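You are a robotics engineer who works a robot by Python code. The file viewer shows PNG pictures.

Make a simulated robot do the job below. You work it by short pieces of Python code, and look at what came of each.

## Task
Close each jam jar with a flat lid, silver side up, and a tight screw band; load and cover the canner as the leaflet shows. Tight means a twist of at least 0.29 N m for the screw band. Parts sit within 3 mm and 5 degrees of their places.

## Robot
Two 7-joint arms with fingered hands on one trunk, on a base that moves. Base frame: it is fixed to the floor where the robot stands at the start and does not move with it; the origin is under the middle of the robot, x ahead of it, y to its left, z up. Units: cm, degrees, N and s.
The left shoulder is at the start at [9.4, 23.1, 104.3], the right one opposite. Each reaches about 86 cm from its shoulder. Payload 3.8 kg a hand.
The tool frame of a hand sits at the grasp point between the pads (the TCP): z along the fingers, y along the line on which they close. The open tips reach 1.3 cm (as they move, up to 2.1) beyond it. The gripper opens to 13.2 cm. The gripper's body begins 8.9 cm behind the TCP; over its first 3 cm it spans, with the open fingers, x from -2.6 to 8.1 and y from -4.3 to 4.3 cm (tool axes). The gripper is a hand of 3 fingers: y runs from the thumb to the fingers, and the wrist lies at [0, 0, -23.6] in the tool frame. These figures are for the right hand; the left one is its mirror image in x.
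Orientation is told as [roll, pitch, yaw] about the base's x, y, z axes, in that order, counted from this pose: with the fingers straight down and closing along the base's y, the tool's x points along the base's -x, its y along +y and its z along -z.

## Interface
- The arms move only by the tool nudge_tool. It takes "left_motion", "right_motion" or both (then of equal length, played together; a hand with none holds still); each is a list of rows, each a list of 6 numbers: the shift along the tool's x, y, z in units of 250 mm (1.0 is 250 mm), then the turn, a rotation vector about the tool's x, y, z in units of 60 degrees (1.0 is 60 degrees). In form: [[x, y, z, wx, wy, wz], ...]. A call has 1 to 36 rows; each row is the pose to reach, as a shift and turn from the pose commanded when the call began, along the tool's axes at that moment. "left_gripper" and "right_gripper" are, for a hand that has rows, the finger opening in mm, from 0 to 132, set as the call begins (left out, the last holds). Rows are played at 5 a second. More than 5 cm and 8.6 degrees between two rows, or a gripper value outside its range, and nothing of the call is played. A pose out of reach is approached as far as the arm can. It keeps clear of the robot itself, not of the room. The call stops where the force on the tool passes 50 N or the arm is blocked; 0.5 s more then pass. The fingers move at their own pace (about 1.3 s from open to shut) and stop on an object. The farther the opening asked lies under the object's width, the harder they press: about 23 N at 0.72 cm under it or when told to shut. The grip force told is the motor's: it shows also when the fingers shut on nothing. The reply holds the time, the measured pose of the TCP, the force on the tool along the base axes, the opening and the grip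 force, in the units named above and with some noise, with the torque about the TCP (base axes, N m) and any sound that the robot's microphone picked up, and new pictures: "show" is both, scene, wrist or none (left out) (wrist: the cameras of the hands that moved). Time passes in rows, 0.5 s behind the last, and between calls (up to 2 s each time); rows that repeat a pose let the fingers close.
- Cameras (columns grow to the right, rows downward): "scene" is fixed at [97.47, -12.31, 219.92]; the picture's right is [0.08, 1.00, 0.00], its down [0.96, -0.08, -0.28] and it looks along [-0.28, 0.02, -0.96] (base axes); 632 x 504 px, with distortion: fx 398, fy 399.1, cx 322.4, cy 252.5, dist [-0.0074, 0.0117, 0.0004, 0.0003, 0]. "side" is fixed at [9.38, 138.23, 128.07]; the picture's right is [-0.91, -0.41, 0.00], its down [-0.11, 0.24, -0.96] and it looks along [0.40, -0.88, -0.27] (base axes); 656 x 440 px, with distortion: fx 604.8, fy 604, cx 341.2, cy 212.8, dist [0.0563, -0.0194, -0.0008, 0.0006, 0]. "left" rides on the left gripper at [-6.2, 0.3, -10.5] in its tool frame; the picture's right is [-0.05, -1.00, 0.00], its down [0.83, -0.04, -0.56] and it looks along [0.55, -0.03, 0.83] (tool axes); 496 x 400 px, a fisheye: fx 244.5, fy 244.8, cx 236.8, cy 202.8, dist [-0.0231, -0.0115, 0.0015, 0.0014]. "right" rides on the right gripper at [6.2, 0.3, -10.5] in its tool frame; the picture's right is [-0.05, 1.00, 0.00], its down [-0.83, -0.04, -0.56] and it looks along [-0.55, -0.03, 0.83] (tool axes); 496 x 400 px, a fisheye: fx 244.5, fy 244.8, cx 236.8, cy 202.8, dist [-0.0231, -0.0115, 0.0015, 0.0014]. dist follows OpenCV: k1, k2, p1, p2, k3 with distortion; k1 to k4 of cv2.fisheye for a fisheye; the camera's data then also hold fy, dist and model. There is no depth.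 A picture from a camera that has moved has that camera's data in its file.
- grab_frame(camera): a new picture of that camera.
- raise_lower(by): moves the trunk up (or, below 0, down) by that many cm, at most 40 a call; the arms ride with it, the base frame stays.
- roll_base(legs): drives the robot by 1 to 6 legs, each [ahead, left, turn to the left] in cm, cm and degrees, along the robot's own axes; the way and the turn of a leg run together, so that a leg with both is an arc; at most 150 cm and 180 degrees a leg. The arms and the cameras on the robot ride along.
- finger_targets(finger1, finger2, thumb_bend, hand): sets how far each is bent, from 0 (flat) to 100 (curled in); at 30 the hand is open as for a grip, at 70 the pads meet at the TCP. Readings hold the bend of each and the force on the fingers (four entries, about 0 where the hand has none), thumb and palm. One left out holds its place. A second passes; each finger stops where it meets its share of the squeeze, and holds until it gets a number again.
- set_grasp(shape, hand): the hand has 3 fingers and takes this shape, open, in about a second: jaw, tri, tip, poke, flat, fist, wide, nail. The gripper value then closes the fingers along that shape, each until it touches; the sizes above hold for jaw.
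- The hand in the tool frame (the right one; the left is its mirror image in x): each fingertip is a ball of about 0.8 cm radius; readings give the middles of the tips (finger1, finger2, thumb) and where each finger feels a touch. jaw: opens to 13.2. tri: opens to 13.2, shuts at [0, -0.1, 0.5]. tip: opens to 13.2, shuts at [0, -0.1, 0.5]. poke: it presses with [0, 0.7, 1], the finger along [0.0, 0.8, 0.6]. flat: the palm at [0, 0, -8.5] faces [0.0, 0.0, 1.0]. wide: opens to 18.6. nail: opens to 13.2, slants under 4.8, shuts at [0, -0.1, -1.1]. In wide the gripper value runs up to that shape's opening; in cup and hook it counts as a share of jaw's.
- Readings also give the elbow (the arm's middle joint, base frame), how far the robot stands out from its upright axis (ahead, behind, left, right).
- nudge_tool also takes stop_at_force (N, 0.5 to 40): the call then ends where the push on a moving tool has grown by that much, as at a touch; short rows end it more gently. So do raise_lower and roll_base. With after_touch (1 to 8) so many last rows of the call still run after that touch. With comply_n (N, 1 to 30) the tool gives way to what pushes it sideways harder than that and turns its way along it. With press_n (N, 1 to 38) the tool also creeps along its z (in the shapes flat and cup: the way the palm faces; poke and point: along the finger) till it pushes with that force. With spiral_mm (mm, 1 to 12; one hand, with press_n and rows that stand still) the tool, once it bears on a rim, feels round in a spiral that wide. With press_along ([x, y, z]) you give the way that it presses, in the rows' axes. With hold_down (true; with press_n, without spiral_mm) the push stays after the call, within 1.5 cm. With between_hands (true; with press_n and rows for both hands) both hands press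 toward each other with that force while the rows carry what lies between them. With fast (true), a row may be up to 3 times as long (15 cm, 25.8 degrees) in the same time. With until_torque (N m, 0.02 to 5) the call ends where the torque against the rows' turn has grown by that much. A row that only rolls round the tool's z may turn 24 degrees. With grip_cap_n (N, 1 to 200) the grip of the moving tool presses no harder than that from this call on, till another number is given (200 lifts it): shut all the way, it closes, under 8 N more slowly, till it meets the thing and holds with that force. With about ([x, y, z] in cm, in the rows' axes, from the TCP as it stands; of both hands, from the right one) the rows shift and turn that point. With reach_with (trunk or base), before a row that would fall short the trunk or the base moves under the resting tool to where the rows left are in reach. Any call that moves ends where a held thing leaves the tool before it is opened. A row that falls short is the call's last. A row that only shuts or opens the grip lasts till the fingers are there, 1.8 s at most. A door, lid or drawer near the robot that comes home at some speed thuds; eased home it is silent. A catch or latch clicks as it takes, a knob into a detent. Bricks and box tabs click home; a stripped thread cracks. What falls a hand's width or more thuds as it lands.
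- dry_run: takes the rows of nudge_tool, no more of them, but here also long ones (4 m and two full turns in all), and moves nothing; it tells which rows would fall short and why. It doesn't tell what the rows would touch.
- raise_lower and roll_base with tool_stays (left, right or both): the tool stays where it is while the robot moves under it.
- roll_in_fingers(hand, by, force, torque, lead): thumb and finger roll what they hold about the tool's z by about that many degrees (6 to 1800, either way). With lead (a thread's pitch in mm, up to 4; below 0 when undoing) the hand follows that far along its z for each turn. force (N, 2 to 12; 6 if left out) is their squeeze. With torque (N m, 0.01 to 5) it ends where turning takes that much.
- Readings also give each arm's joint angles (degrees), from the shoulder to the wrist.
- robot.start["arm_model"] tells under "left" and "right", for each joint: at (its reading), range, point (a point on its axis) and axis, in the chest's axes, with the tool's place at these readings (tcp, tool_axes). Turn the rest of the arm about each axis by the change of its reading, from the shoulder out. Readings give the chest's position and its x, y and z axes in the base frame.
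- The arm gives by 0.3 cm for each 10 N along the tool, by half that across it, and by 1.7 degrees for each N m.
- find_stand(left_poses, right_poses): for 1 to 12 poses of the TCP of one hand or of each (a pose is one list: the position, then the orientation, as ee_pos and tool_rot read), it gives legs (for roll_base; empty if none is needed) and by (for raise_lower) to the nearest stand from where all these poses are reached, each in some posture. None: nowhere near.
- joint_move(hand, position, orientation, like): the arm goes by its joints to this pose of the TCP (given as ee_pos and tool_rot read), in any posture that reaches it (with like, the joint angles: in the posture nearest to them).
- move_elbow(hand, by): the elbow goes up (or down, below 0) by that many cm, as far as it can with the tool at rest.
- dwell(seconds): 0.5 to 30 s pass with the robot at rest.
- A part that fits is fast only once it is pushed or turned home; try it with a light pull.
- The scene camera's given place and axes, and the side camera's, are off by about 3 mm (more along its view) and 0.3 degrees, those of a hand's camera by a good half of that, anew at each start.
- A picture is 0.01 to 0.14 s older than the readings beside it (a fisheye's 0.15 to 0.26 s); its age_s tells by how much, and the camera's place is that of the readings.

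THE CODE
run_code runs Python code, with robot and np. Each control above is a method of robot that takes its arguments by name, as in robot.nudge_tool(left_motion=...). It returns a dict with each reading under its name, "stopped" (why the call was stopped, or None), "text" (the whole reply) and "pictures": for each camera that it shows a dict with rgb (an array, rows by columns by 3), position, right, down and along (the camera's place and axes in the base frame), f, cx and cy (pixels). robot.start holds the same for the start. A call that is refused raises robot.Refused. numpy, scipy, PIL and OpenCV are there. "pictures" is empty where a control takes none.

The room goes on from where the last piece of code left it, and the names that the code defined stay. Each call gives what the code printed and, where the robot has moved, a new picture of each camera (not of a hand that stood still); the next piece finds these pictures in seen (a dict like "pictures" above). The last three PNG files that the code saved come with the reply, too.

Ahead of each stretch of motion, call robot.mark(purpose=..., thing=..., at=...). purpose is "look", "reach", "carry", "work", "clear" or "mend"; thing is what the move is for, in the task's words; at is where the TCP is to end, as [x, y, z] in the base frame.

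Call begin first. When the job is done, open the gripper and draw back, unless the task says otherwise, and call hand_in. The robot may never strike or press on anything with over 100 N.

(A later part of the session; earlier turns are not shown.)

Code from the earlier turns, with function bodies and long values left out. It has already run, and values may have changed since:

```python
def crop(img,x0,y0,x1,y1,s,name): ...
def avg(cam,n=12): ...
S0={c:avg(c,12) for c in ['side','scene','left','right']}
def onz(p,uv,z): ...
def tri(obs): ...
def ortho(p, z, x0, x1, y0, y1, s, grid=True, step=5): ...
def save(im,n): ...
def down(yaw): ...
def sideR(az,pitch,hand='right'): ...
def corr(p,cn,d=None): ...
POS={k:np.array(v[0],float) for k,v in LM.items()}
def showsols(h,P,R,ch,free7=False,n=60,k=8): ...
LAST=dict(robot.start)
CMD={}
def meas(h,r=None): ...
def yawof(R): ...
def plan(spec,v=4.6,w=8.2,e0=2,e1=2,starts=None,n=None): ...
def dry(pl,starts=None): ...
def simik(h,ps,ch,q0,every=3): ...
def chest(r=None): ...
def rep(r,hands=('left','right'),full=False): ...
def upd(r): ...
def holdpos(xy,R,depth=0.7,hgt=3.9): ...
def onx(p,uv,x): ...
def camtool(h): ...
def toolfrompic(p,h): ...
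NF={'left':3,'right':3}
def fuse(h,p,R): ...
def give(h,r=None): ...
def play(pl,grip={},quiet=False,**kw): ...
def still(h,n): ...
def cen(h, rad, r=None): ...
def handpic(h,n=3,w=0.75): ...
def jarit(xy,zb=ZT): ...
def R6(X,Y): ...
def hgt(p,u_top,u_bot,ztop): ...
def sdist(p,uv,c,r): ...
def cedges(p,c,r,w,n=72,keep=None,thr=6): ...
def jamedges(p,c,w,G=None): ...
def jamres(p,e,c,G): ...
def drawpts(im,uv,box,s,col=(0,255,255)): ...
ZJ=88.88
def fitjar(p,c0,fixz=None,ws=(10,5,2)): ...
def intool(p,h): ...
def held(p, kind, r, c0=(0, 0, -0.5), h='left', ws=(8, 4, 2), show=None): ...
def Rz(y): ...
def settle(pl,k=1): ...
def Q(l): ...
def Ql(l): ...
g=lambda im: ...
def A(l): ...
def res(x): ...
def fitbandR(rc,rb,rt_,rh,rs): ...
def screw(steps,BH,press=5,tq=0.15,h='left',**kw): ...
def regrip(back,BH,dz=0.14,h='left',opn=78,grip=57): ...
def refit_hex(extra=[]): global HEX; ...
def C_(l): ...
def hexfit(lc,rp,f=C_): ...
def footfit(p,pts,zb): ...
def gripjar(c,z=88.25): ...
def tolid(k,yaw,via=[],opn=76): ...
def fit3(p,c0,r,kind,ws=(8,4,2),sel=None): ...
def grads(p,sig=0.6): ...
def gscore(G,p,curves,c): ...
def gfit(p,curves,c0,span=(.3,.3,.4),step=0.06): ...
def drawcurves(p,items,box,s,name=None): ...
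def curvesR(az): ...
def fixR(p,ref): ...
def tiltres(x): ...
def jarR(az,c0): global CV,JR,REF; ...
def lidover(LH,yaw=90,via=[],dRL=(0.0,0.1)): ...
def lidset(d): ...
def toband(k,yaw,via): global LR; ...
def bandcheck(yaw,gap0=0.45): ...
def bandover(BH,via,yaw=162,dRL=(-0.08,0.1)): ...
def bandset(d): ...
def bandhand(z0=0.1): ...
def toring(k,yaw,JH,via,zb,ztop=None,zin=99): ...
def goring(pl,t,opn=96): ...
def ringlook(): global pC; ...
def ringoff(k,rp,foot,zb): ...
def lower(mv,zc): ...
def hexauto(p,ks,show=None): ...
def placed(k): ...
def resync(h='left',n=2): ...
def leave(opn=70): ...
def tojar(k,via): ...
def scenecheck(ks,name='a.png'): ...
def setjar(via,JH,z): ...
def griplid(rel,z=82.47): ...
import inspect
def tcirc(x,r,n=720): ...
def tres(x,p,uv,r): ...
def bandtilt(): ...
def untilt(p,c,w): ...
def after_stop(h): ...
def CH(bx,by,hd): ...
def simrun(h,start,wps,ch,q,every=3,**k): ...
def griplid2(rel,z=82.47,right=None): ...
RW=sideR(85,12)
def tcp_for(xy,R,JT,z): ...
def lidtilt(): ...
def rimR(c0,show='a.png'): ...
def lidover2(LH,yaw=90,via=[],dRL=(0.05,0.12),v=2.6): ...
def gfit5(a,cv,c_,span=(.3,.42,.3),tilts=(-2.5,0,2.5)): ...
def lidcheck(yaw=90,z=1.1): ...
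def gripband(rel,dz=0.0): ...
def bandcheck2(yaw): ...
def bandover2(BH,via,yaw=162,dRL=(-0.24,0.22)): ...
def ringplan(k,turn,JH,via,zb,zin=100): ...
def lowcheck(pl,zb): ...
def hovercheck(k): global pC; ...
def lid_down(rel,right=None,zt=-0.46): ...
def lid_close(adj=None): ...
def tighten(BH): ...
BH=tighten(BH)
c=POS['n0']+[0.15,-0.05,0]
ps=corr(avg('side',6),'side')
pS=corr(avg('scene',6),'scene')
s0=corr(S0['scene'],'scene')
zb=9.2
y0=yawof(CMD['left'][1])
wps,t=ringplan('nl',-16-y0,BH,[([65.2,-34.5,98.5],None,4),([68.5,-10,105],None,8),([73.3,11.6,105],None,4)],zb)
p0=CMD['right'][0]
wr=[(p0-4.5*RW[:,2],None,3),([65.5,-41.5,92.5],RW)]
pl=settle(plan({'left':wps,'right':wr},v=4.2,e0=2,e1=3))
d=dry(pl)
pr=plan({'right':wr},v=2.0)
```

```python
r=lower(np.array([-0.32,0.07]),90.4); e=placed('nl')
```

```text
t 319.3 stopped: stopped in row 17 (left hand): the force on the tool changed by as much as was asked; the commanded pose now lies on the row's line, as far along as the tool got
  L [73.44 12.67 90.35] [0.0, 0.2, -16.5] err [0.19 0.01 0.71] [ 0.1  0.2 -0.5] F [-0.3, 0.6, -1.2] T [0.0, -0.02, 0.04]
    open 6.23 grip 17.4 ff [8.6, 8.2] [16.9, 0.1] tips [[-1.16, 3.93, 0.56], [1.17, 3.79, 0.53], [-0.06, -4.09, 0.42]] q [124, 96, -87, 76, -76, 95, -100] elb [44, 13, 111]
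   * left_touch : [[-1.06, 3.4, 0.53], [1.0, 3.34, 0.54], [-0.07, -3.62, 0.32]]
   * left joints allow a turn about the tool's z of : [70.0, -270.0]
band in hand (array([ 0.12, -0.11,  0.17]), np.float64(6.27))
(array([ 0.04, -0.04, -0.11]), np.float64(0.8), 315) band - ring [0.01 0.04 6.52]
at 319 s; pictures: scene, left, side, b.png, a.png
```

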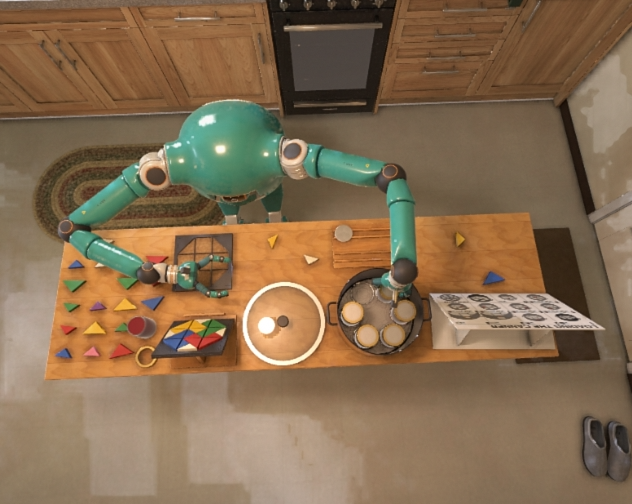

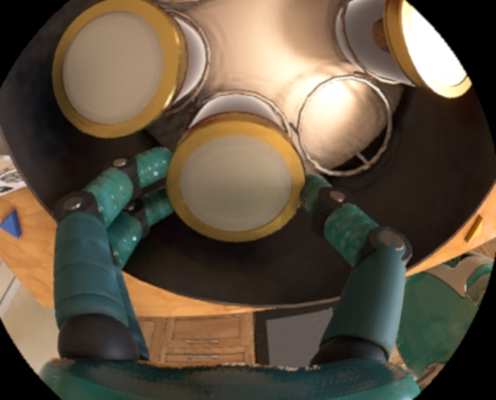

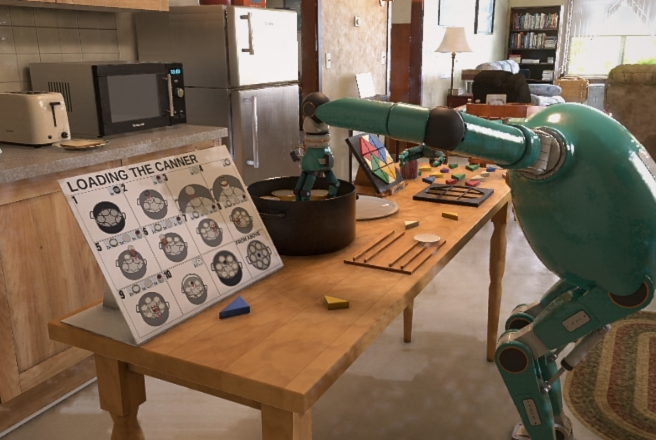

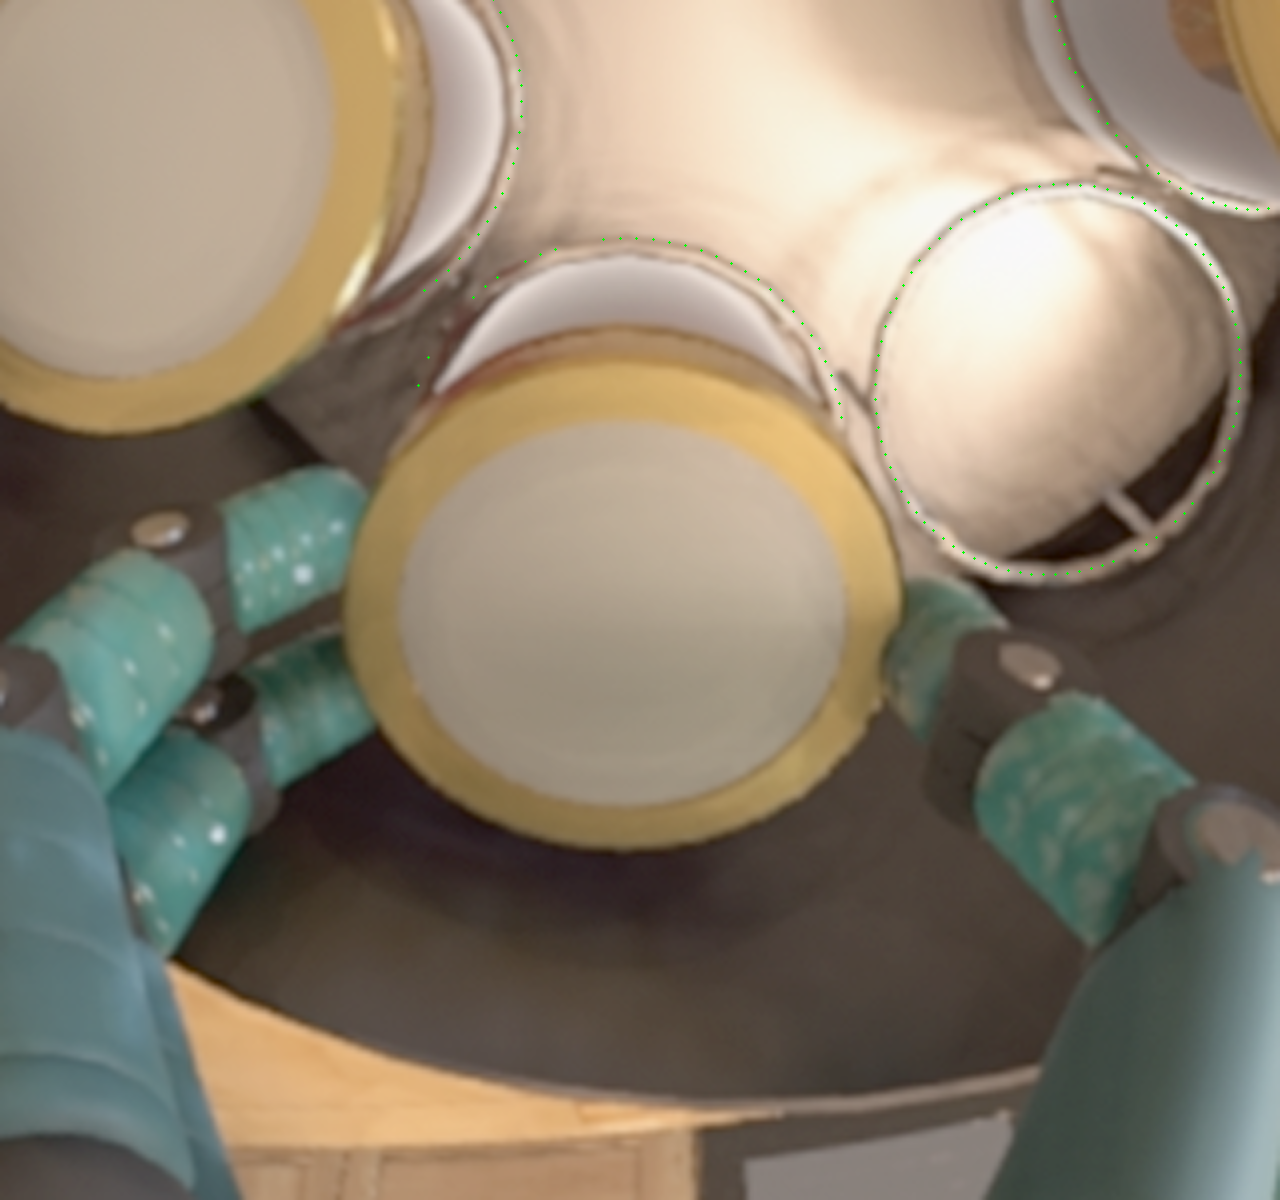

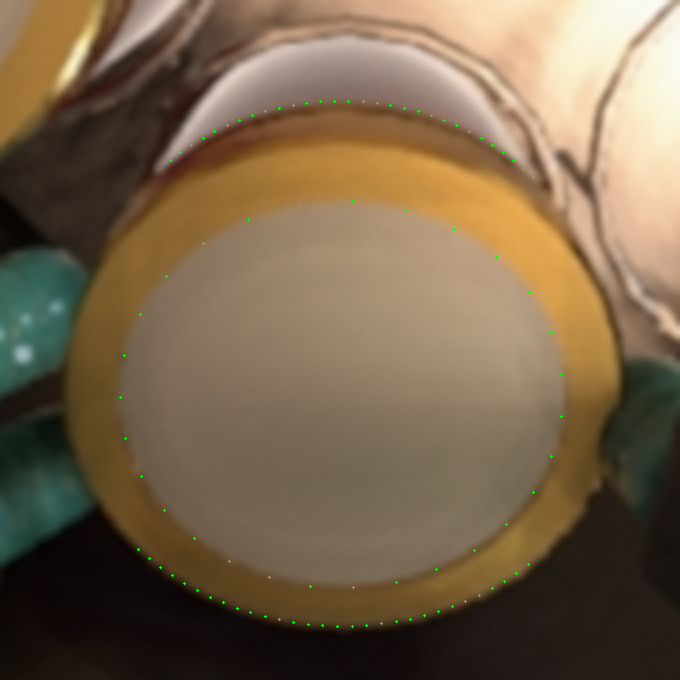

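```python
leave(72); FULL=['fl','fr','l','r','nl']
c=POS['n0']+[0.15,-0.05,0]; pL0=CMD['left'][0]
pl=settle(plan({'left':[([pL0[0],pL0[1],98],0,3),([60,6,96.5],None,5),([c[0]+1.5,c[1]+.5,90],None,3.5),([c[0]+.1,c[1],84.5],down(66))]},v=4.2,e0=2,e1=2),2)
d=dry(pl); print(d,len(pl['left']))
for p,R in pl['left']: print(p.round(1),round(yawof(R)),end=' | ')
assert d.startswith('every')
robot.mark(purpose='reach',thing='flat lid',at=[float(c[0]),float(c[1]),82.4])
r=play(pl)
p=handpic('left'); fl=fit3(corr(p,'left'),c,3.27,'lid'); rel=fl[0]-p['tool'][0]; print('lid',fl,rel); scenecheck(FULL)
```

```text
t 320.2 stopped: None
  L [73.36 12.53 90.38] [0.0, 0.1, -16.0] err [-0.08 -0.13 -0.01] [0.  0.1 0. ] F [-0.2, -0.5, -0.3] T [-0.02, -0.01, 0.0]
    open 7.14 grip 0.1 ff [0.0, 0.0] [0.0, 0.0] tips [[-1.14, 4.28, 0.52], [1.13, 4.29, 0.53], [-0.04, -4.52, 0.37]] q [124, 96, -87, 76, -76, 95, -99] elb [44, 13, 111]
   * left_mean force : [-0.06, 0.37, -0.39]
   * right_mean force : [0.01, -0.18, -0.04]
   * left joints allow a turn about the tool's z of : [70.0, -270.0]
every row is in reach
left fingertips at the last pose, as now bent (base frame): [[46.8, 2.5, 83.9], [45.8, 0.3, 83.9], [54.3, -2.1, 84.0]] 16
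[73.4 12.6 91.8] -16 | [73.4 12.6 94.5] -16 | [72.  11.9 97.6] -14 | [69.3 10.6 97.5] -6 | [66.5  9.2 97.2] 2 | [63.8  7.9 96.9] 10 | [61.1  6.5 96.3] 18 | [58.7  5.  95.2] 26 | [56.4  3.5 93.7] 34 | [54.3  2.  92.1] 42 | [52.3  0.7 90.1] 50 | [51.  -0.1 87.5] 58 | [50.5 -0.3 85.5] 63 | [50.2 -0.3 84.5] 66 | [50.2 -0.3 84.5] 66 | [50.2 -0.3 84.5] 66 | t 323.5 stopped: None
  L [49.96 -0.49 84.43] [0.1, 0.0, 66.0] err [-0.25 -0.14 -0.07] [0.  0.1 0. ] F [-0.1, -0.5, -0.3] T [0.03, -0.04, 0.0]
    open 7.18 grip 0.1 ff [0.0, 0.0] [0.0, 0.0] tips [[-1.21, 4.39, 0.56], [1.13, 4.29, 0.53], [-0.04, -4.52, 0.37]] q [125, 130, -91, 143, -77, 85, 15] elb [26, 16, 110]
   * left_mean force : [0.14, -0.2, 0.24]
   * right_mean force : [0.03, 0.21, 0.1]
   * left joints allow a turn about the tool's z of : [180.0, -160.0]
lid (array([50.09, -0.32, 81.99]), 72, 0.1) [-0.05  0.1  -2.45]
fl [ 0.16 -0.15]; fr [0.05 0.06]; l [0.09 0.1 ]; r [-0.15  0.09]; nl [ 0.04 -0.02];
at 324 s; pictures: scene, left, side, a.png
```

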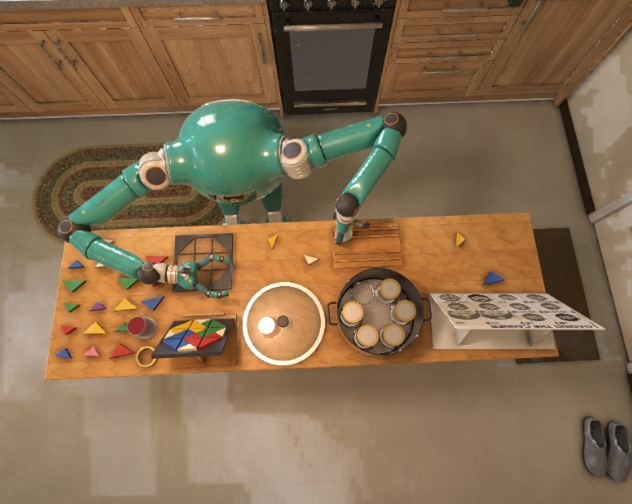

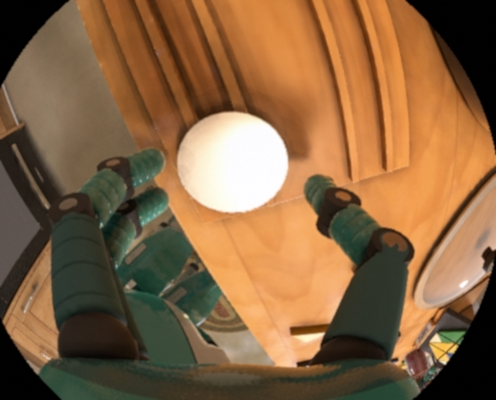

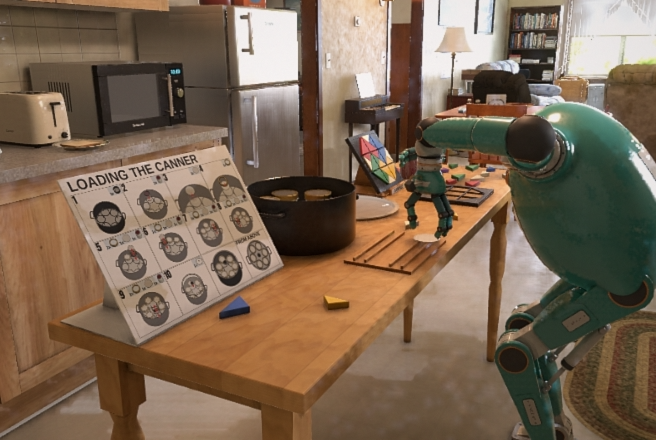

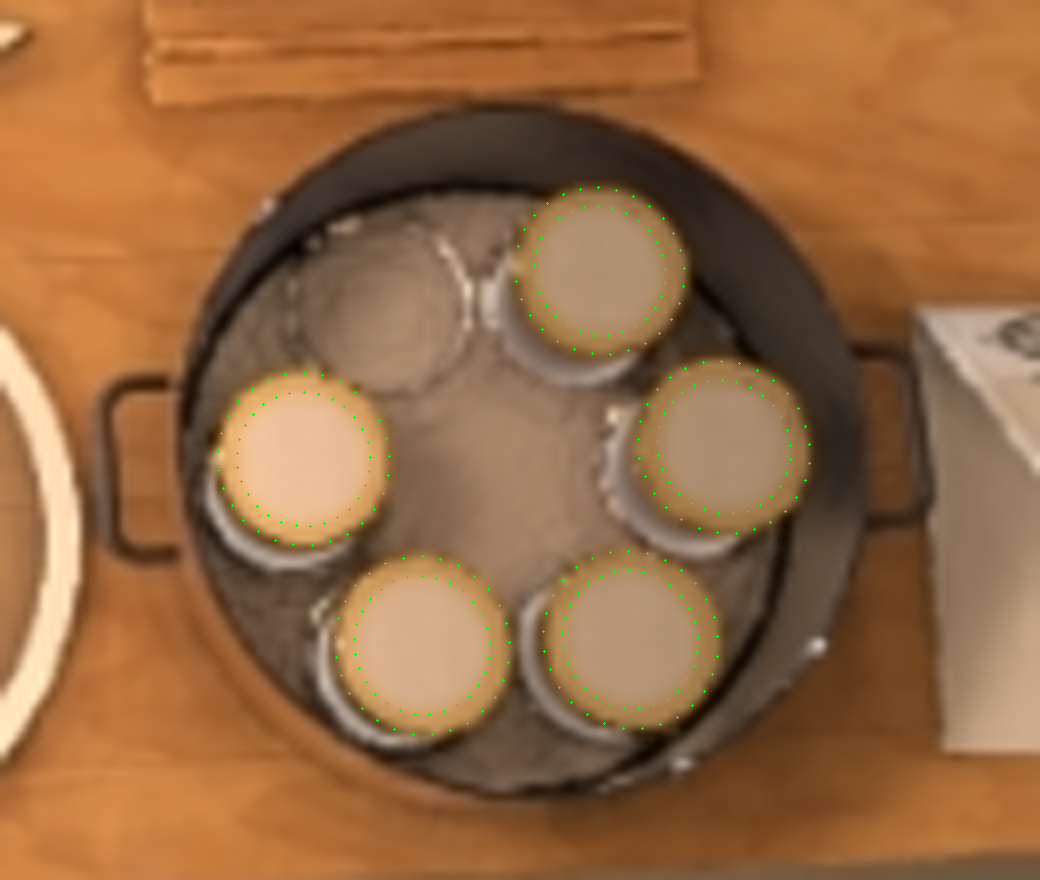

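```python
f=lid_down(rel)
```

```text
t 324.7 stopped: None
  L [50.21 -0.21 82.38] [0.1, 0.0, 65.9] err [ 0.1   0.06 -0.11] [ 0.   0.1 -0.1] F [-0.8, 0.4, -0.2] T [0.02, -0.01, 0.03]
    open 7.18 grip 0.1 ff [0.0, 0.0] [0.0, 0.0] tips [[-1.21, 4.39, 0.56], [1.13, 4.29, 0.53], [-0.04, -4.52, 0.37]] q [124, 129, -94, 144, -80, 82, 15] elb [25, 16, 110]
   * left_mean force : [0.22, -0.25, 0.14]
   * right_mean force : [-0.26, 0.07, 0.02]
   * left joints allow a turn about the tool's z of : [180.0, -150.0]
lid at [-0.15  0.1  -0.47]
at 325 s; pictures: scene, left, side
```

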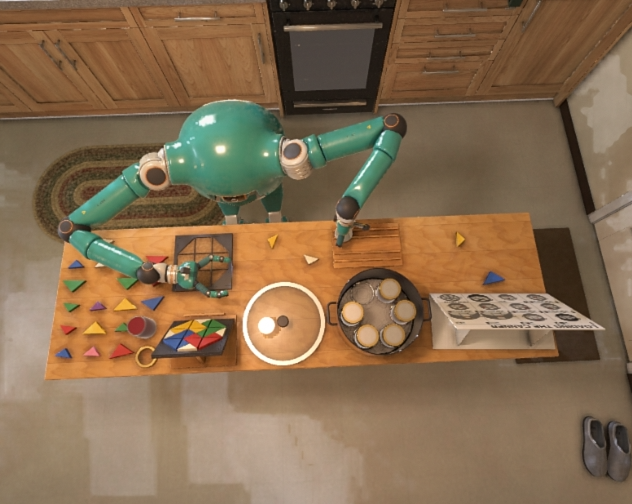

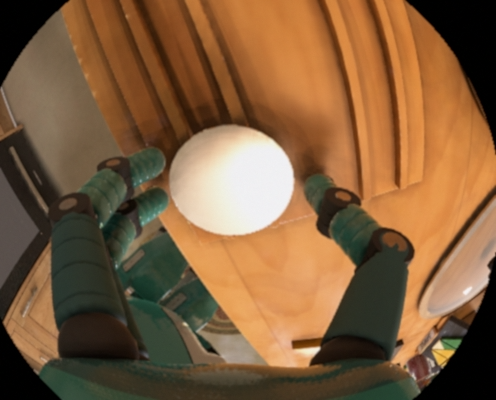

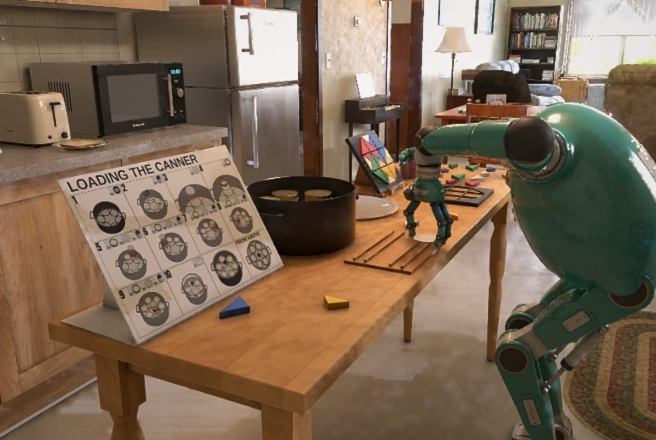

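```python
lt=lid_close(); LH=lt[:3]
```

```text
t 325.9 stopped: None
  L [50.21 -0.21 82.39] [0.1, 0.0, 65.9] err [ 0.08  0.05 -0.07] [ 0.   0.1 -0.1] F [1.0, -0.9, -0.5] T [0.0, 0.01, -0.01]
    open 5.88 grip 4.1 ff [1.8, 1.9] [3.6, 0.0] tips [[-1.18, 3.71, 0.51], [1.11, 3.8, 0.5], [-0.02, -3.91, 0.43]] q [124, 129, -94, 144, -80, 82, 15] elb [25, 16, 110]
   * left_mean force : [0.14, -0.02, -0.03]
   * left_touch : [[-0.86, 3.05, 0.4], [1.03, 3.09, 0.52], [-0.01, -3.19, 0.36]]
   * right_mean force : [0.05, -0.01, 0.26]
   * left joints allow a turn about the tool's z of : [180.0, -150.0]
lid level fit [-0.11 -0.01 -0.41] tilt fit [-0.11 -0.01 -0.41 -0.08 -0.01] 0.13
at 326 s; pictures: scene, left, side
```

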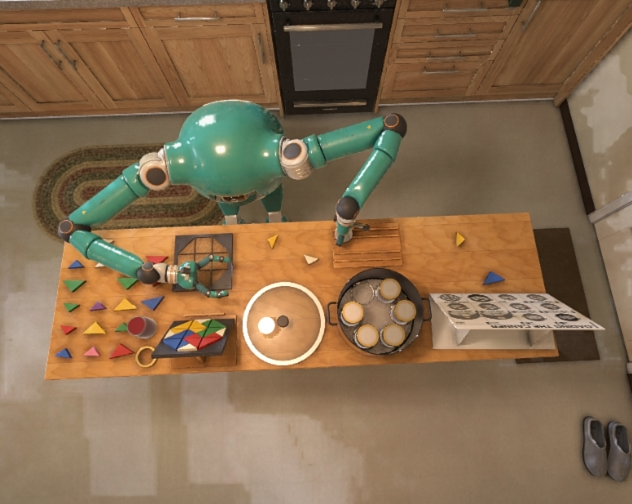

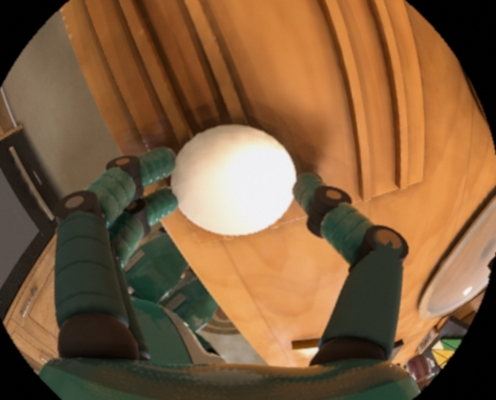

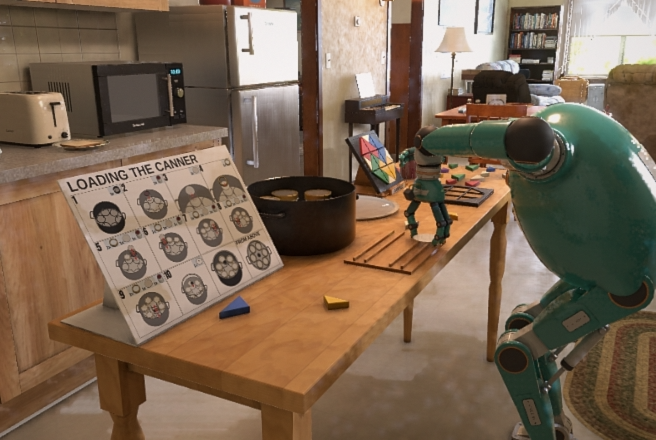

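```python
pL0=CMD['left'][0]
robot.mark(purpose='carry',thing='flat lid',at=[78.6,-71.7,89.5])
pl=plan({'left':[([pL0[0]+.4,pL0[1]+.3,87.5],None,4),([58.5,-5,92],None,6),([62,-20,94],down(90))]},v=3.8,e0=3,e1=2)
d=dry(pl); assert d.startswith('every')
r=play(pl); assert not r['stopped']; lt,q=lidtilt()
r=robot.roll_base(legs=[[5.5,-21.0,-20]]); upd(r)
print(r['stopped'],r['robot x, y, heading'],r['chest position']); rep(r)
for h in CMD: CMD[h]=meas(h); NF[h]=1
lt,q=lidtilt()
```

```text
t 328.5 stopped: None
  L [ 62.13 -20.08  93.94] [0.1, 0.0, 89.8] err [ 0.13 -0.08 -0.06] [ 0.   0.1 -0.2] F [0.3, 0.3, -0.1] T [0.03, 0.0, -0.03]
    open 5.9 grip 4.3 ff [2.0, 2.0] [3.8, 0.0] tips [[-1.18, 3.71, 0.51], [1.11, 3.8, 0.5], [-0.02, -3.91, 0.43]] q [138, 80, -80, 122, -64, 93, 72] elb [50, 7, 115]
   * left_touch : [[-0.87, 3.15, 0.49], [0.98, 3.12, 0.48], [-0.06, -3.34, 0.44]]
   * left joints allow a turn about the tool's z of : [250.0, -100.0]
lid level fit [-0.23 -0.02 -0.64] tilt fit [-0.19 -0.02 -0.54 -0.12 -1.26] 0.28
None [22.2, -59.86, -19.4] [27.32, -61.46, 101.8]
t 331.1 stopped: None
  L [ 67.82 -56.66  93.97] [-0.1, -0.1, 70.1] err [  5.8  -36.65  -0.02] [  0.1  -0.1 -19.9] F [-0.3, 1.3, -0.3] T [-0.03, 0.04, 0.01]
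    open 5.91 grip 4.3 ff [2.0, 1.9] [3.9, 0.0] tips [[-1.18, 3.71, 0.51], [1.11, 3.8, 0.5], [-0.02, -3.91, 0.43]] q [138, 80, -80, 122, -65, 93, 72] elb [66, -27, 115]
  R [ 63.76 -77.9   92.46] [0.7, 78.1, -113.8] err [ -1.84 -36.48   0.06] [  0.   -0.1 -19.7] F [0.1, 0.4, 0.1] T [-0.02, 0.02, 0.02]
    open 9.52 grip 0.1 ff [0.0, 0.0] [0.0, 0.0] tips [[1.19, 5.54, 0.47], [-1.24, 5.61, 0.6], [0.07, -5.55, 0.44]] q [74, 80, -44, 125, 144, -26, 26] elb [30, -117, 98]
   * left_touch : [[-0.9, 3.1, 0.54], [0.98, 3.12, 0.47], [-0.04, -3.18, 0.44]]
lid level fit [-0.18 -0.04 -0.58] tilt fit [-0.15 -0.03 -0.48 -0.55 -1.26] 0.17
at 331 s; pictures: scene, right, left, side
```

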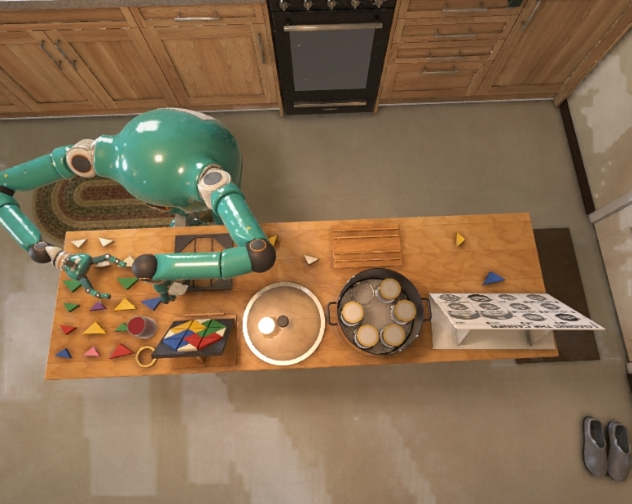

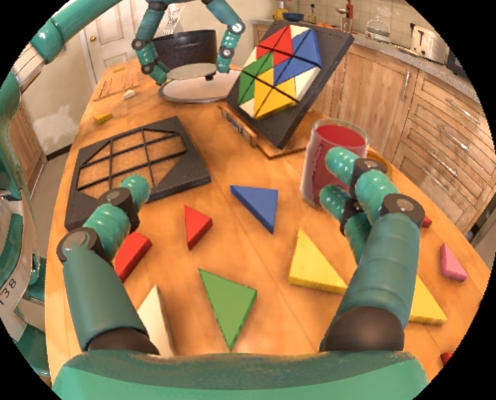

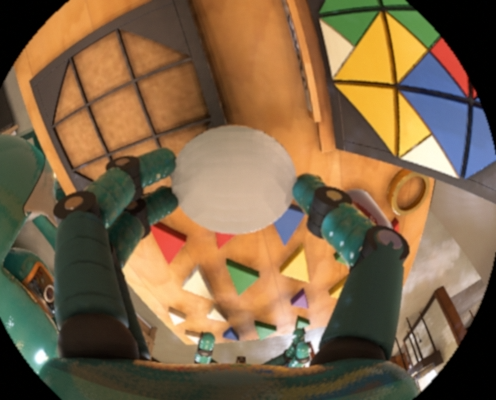

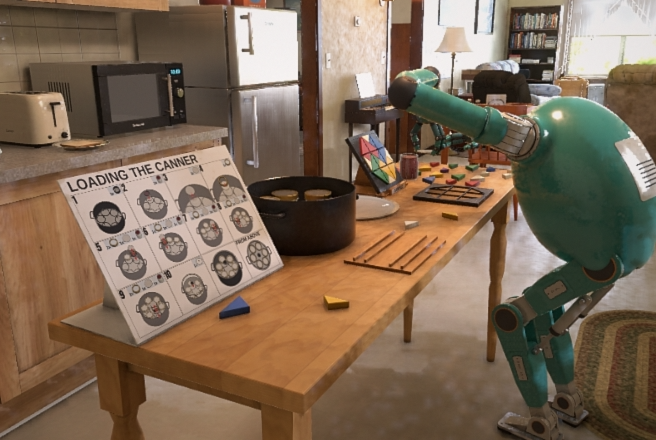

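```python
pR=handpic('right',n=4,w=0.5); a=corr(pR,'right'); pLh=corr(handpic('left',n=4,w=.5),'left')
crop(g(a['rgb']),250,10,400,210,5,'a.png'); crop(g(S0['scene']['rgb']),130,310,200,375,12,'b.png')
az6=65; R6_=sideR(az6,12); J=np.r_[POS['J6'][:2],ZJ]; g6=holdpos(J[:2],R6_,depth=0.15,hgt=4.05)
pl=settle(plan({'right':[(g6-8.5*R6_[:,2]+[0,0,1.2],R6_,4),(g6,R6_)],'left':[([71,-64,94.3],None,4),([76,-68.5,94],down(70))]},v=3.4,e0=2,e1=3))
print(dry(pl),len(pl['left'])); q=simik('right',pl['right'],chest(),LAST['right_joint angles'],2)
```

```text
every row is in reach
left fingertips at the last pose, as now bent (base frame): [[72.9, -66.1, 93.5], [72.0, -68.3, 93.5], [79.6, -69.8, 93.6]]
right fingertips at the last pose, as now bent (base frame): [[83.8, -73.6, 85.1], [83.7, -74.0, 82.7], [73.6, -69.1, 83.9]] 10
   0 [ 65. -78.  92.] q [ 75.  79. -44. 123. 144. -27.  26.] elbow [  31. -117.   97.] e 0.00
   2 [ 69. -79.  90.] q [ 77.  71. -47. 112. 142. -31.  24.] elbow [  34. -115.   94.] e 0.00
   4 [ 75. -78.  87.] q [ 81.  62. -50.  99. 140. -35.  20.] elbow [  38. -112.   92.] e 0.00
   6 [ 78. -74.  85.] q [ 84.  54. -54.  94. 137. -32.  21.] elbow [  42. -110.   90.] e 0.00
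   8 [ 79. -72.  84.] q [ 85.  51. -56.  92. 135. -31.  21.] elbow [  43. -108.   90.] e 0.01
   9 [ 79. -72.  84.] q [ 85.  51. -56.  92. 135. -31.  21.] elbow [  43. -108.   90.] e 0.01
at 331 s; pictures: scene, side, a.png, b.png
```

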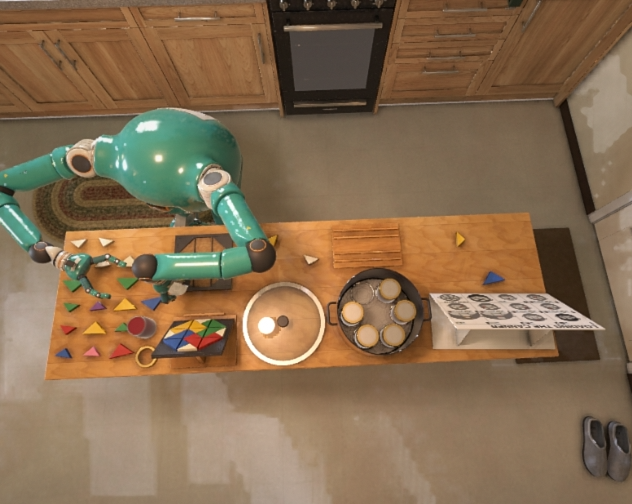

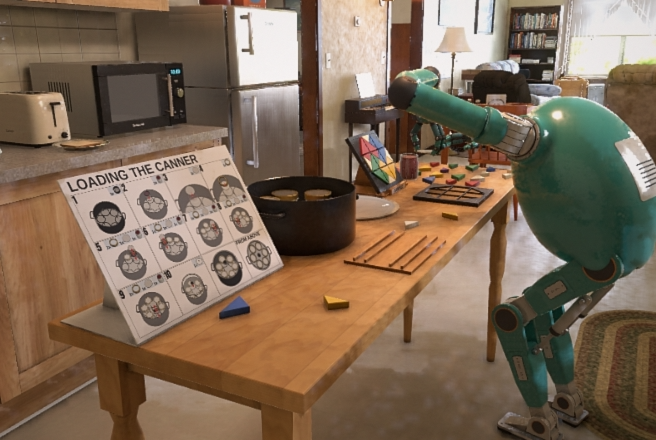

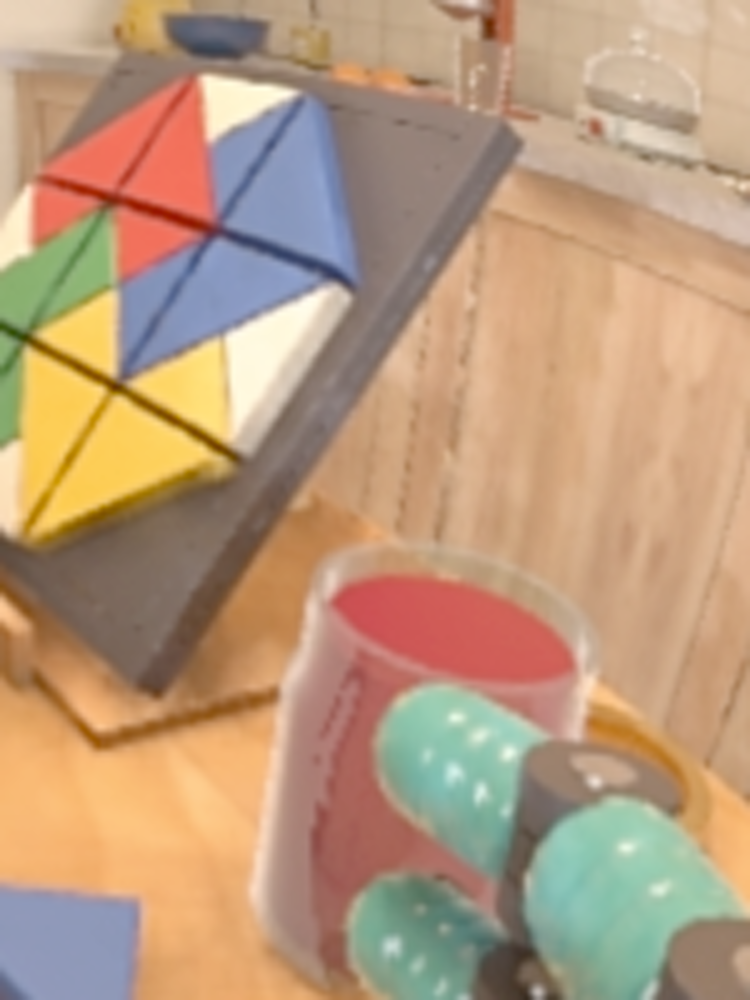

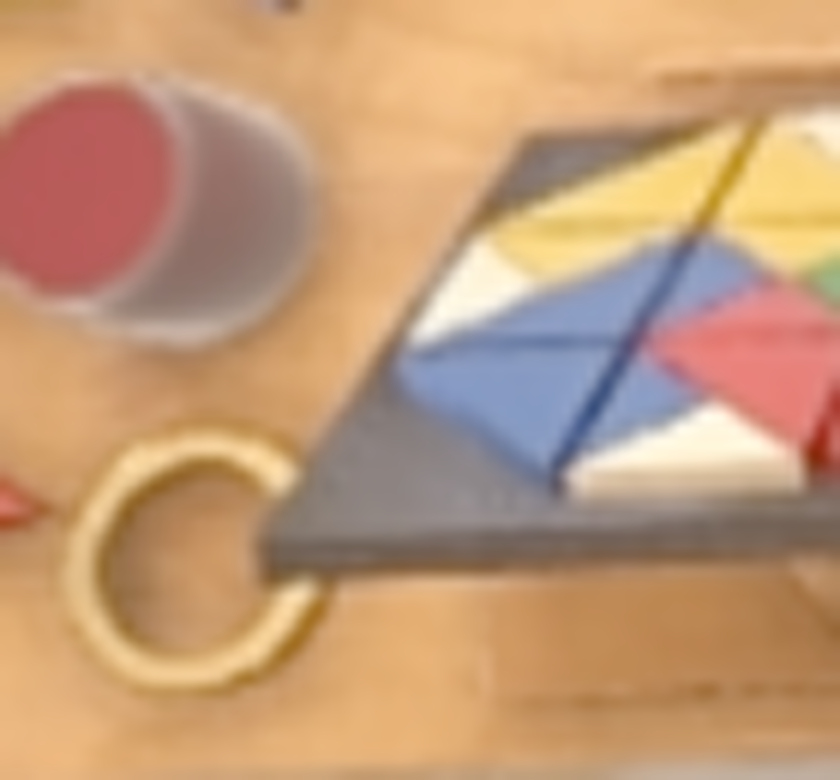

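```python
U=lambda x,y,x0,y0,s:np.array([(x+.5)/s-.5+x0,(y+.5)/s-.5+y0])
print('top front corner',tri([(a,U(503,120,250,10,5)),(s0,U(258,542,130,310,12))]))
print('top back corner',tri([(a,U(523,148,250,10,5)),(s0,U(265,580,130,310,12))]))
print('bottom corner',tri([(a,U(138,686,250,10,5)),(s0,U(527,135,130,310,12))]))
robot.mark(purpose='reach',thing='jam jar',at=[float(x) for x in g6])
r=play(pl)
pR=handpic('right',n=4); a=corr(pR,'right'); f=fitjar(a,J); P_,R_=pR['tool']; print('jar',f,'in tool',R_.T@(np.r_[f[0][:2],P_[2]]-P_)); lt,q=lidtilt()
```

```text
top front corner (array([ 89.19, -62.1 ,  98.59]), [array([-0.,  0.]), array([-0.,  0.])])
top back corner (array([ 90.07, -62.22,  97.79]), [array([-0.1,  0. ]), array([-0.,  0.])])
bottom corner (array([ 77.24, -61.8 ,  81.64]), [array([-0.2,  0. ]), array([-0. ,  0.1])])
t 333.3 stopped: None
  R [ 78.48 -71.99  84.02] [0.8, 78.2, -114.1] err [-0.04 -0.13 -0.01] [ 0.1 -0.2  0.1] F [-1.0, -0.1, 0.2] T [0.04, 0.03, -0.02]
    open 9.52 grip 0.2 ff [0.1, 0.0] [0.0, 0.0] tips [[1.19, 5.54, 0.47], [-1.24, 5.61, 0.6], [0.07, -5.55, 0.44]] q [85, 50, -55, 91, 134, -31, 21] elb [43, -108, 89]
  L [ 75.98 -68.42  93.91] [-0.2, -0.2, 70.1] err [-0.02  0.08 -0.09] [ 0.1 -0.3  0.1] F [-0.8, -0.4, 0.0] T [0.05, -0.03, 0.0]
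    open 5.91 grip 3.8 ff [2.0, 1.9] [3.7, 0.0] tips [[-1.18, 3.71, 0.51], [1.11, 3.8, 0.5], [-0.02, -3.91, 0.43]] q [136, 57, -82, 90, -70, 95, 64] elb [70, -39, 114]
   * left_touch : [[-0.92, 3.16, 0.58], [1.06, 3.0, 0.52], [-0.03, -3.21, 0.35]]
   * left joints allow a turn about the tool's z of : [240.0, -110.0]
   * right joints allow a turn about the tool's z of : [170.0, -210.0]
jar (array([ 78.72, -71.58,  88.8 ]), (33, 21), 0.22) in tool [0.08 0.07 0.4 ]
lid level fit [-0.17 -0.05 -0.55] tilt fit [-0.12 -0.03 -0.41 -0.73 -1.96] 0.25
at 333 s; pictures: scene, right, left, side
```

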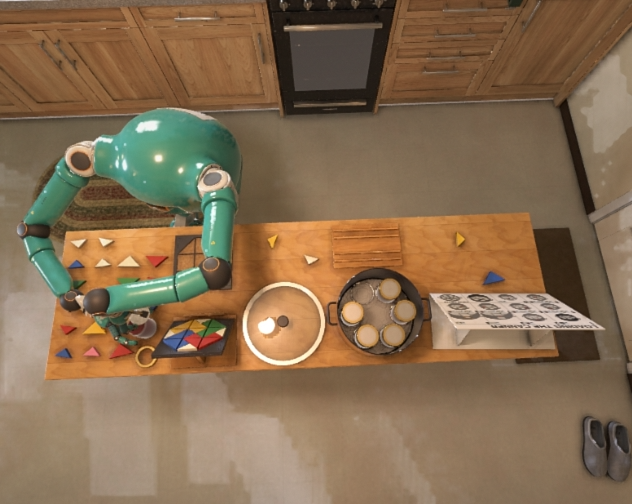

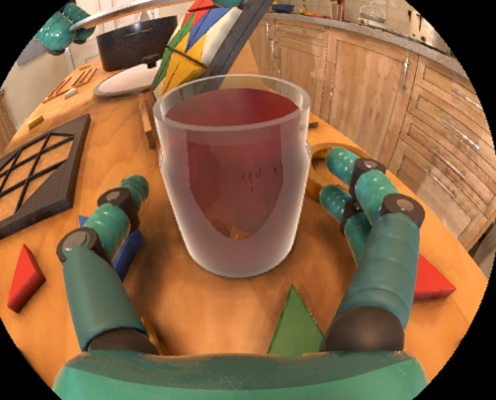

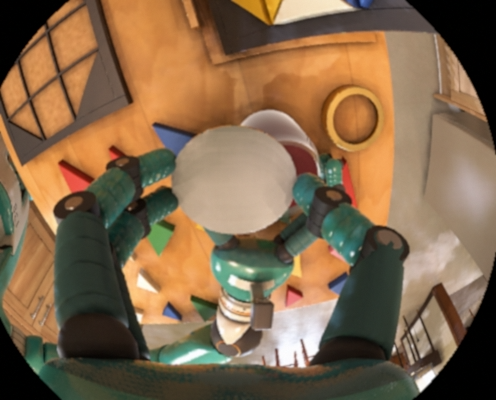

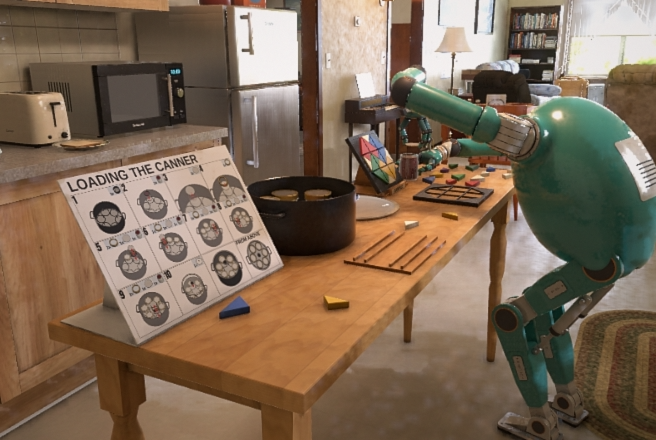

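```python
p0,Rr=CMD['right']; tR=p0+Rr@np.array([0,0.18,0.15]); tR[2]=p0[2]
pl=plan({'left':[([78.5,-71.3,93.2],down(70))]},n=6); pl['right']=[(tR,Rr)]*6
r=play(pl,grip={'right':57})
JR=jarR(az6,f[0]); c1,c2=rimR(JR); lt,q=lidtilt()
```

```text
t 335.0 stopped: None
  L [ 78.51 -71.3   93.29] [-0.2, -0.2, 70.1] err [0.01 0.   0.09] [ 0.1 -0.3  0.1] F [-0.1, 0.7, -1.0] T [0.01, -0.02, 0.01]
    open 5.91 grip 3.7 ff [2.0, 1.8] [3.7, 0.0] tips [[-1.18, 3.71, 0.51], [1.11, 3.8, 0.5], [-0.02, -3.91, 0.43]] q [136, 51, -84, 80, -71, 94, 59] elb [70, -43, 114]
  R [ 78.76 -71.97  84.05] [0.8, 78.2, -114.1] err [ 0.03 -0.11  0.03] [ 0.1 -0.2  0.1] F [1.2, -0.2, 0.0] T [-0.01, -0.02, -0.05]
    open 6.22 grip 18.7 ff [11.0, 11.1] [20.7, 0.0] tips [[1.25, 3.89, 0.49], [-1.22, 3.79, 0.44], [0.06, -4.2, 0.39]] q [85, 50, -55, 91, 134, -32, 21] elb [43, -108, 90]
   * left_touch : [[-0.94, 3.12, 0.53], [1.02, 3.1, 0.45], [0.02, -3.23, 0.4]]
   * right_touch : [[1.11, 3.14, 0.51], [-1.23, 3.32, 0.42], [-0.01, -3.63, 0.49]]
   * left joints allow a turn about the tool's z of : [230.0, -120.0]
   * right joints allow a turn about the tool's z of : [170.0, -210.0]
jar in R [ 78.7  -71.56  88.85] (array([ 78.64, -71.73,  88.94]), np.float64(3.98))
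jam fit [ 78.7  -71.56  88.85] rim fit (array([ 78.65, -71.71,  88.93]), np.float64(8.18))
lid level fit [-0.16 -0.05 -0.54] tilt fit [-0.13 -0.03 -0.47 -0.45 -0.77] 0.21
at 335 s; pictures: scene, right, left, side, a.png
```

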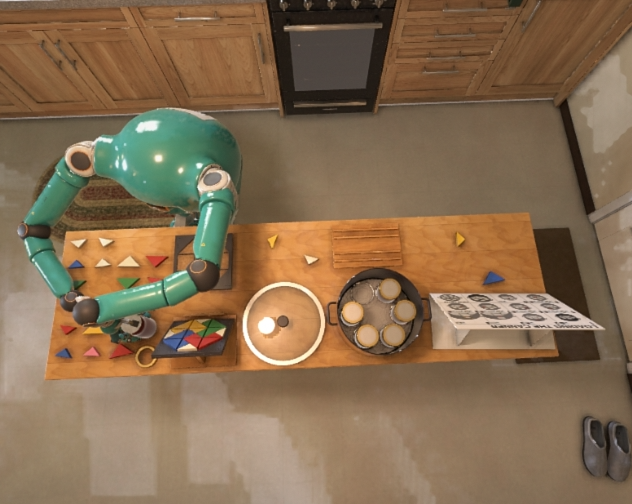

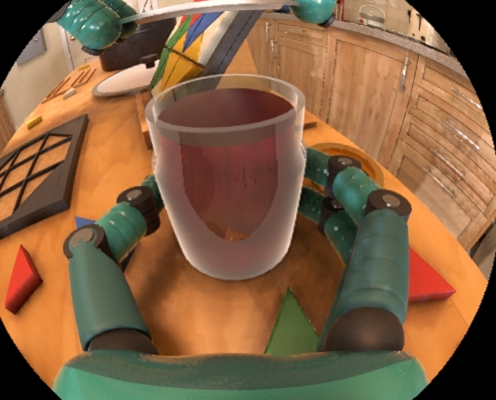

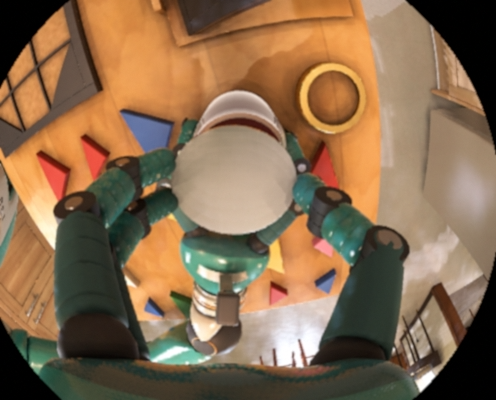

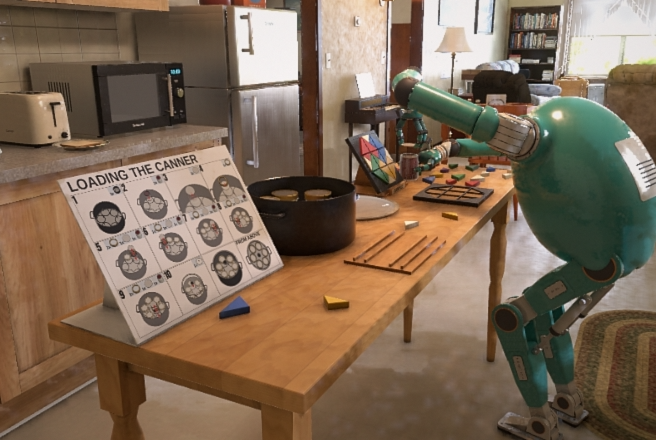

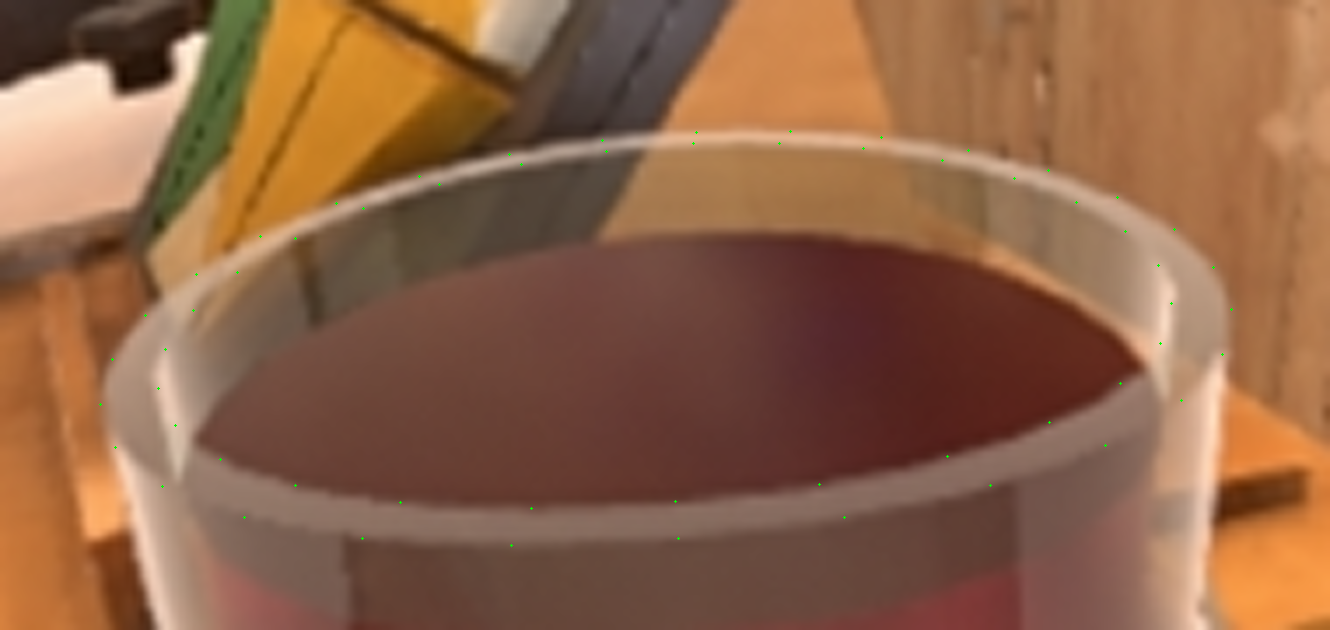

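```python
JR=0.7*c2+0.3*c1; LH=lt[:3]
tgt=np.r_[JR[:2]+[-0.02,0.0],88.98]-Rz(70)@LH
robot.mark(purpose='carry',thing='flat lid',at=[float(x) for x in tgt])
pl=settle(plan({'left':[([tgt[0],tgt[1],92.2],down(70),1.5),(tgt+[0,0,0.9],down(70))]},v=2.0,e0=1,e1=2),2)
r=play(pl); d=lidcheck(z=0.95)
```

```text
t 336.1 stopped: None
  L [ 78.64 -71.61  90.29] [-0.1, -0.3, 70.1] err [-0.01 -0.08 -0.06] [ 0.2 -0.2  0.1] F [-0.4, -0.2, 0.9] T [0.03, -0.06, 0.04]
    open 5.91 grip 4.0 ff [2.0, 1.9] [3.7, 0.0] tips [[-1.18, 3.71, 0.51], [1.11, 3.8, 0.5], [-0.02, -3.91, 0.43]] q [134, 50, -85, 82, -73, 92, 60] elb [71, -43, 112]
   * left_mean force : [-0.05, 0.57, -0.48]
   * left_touch : [[-0.92, 3.12, 0.52], [1.05, 3.09, 0.48], [0.01, -3.16, 0.38]]
   * right_mean force : [1.05, 0.06, -0.11]
   * right_touch : [[1.05, 3.21, 0.55], [-1.16, 3.2, 0.49], [-0.08, -3.62, 0.46]]
   * left joints allow a turn about the tool's z of : [230.0, -140.0]
   5.95 [-0.05 -0.    0.78  1.9  -1.09]
   5.95 [-0.06 -0.02  0.79  1.89 -1.08]
   3.82 [-0.02 -0.22  0.64 -2.3   0.3 ]
at 336 s; pictures: scene, left, side, b.png
```

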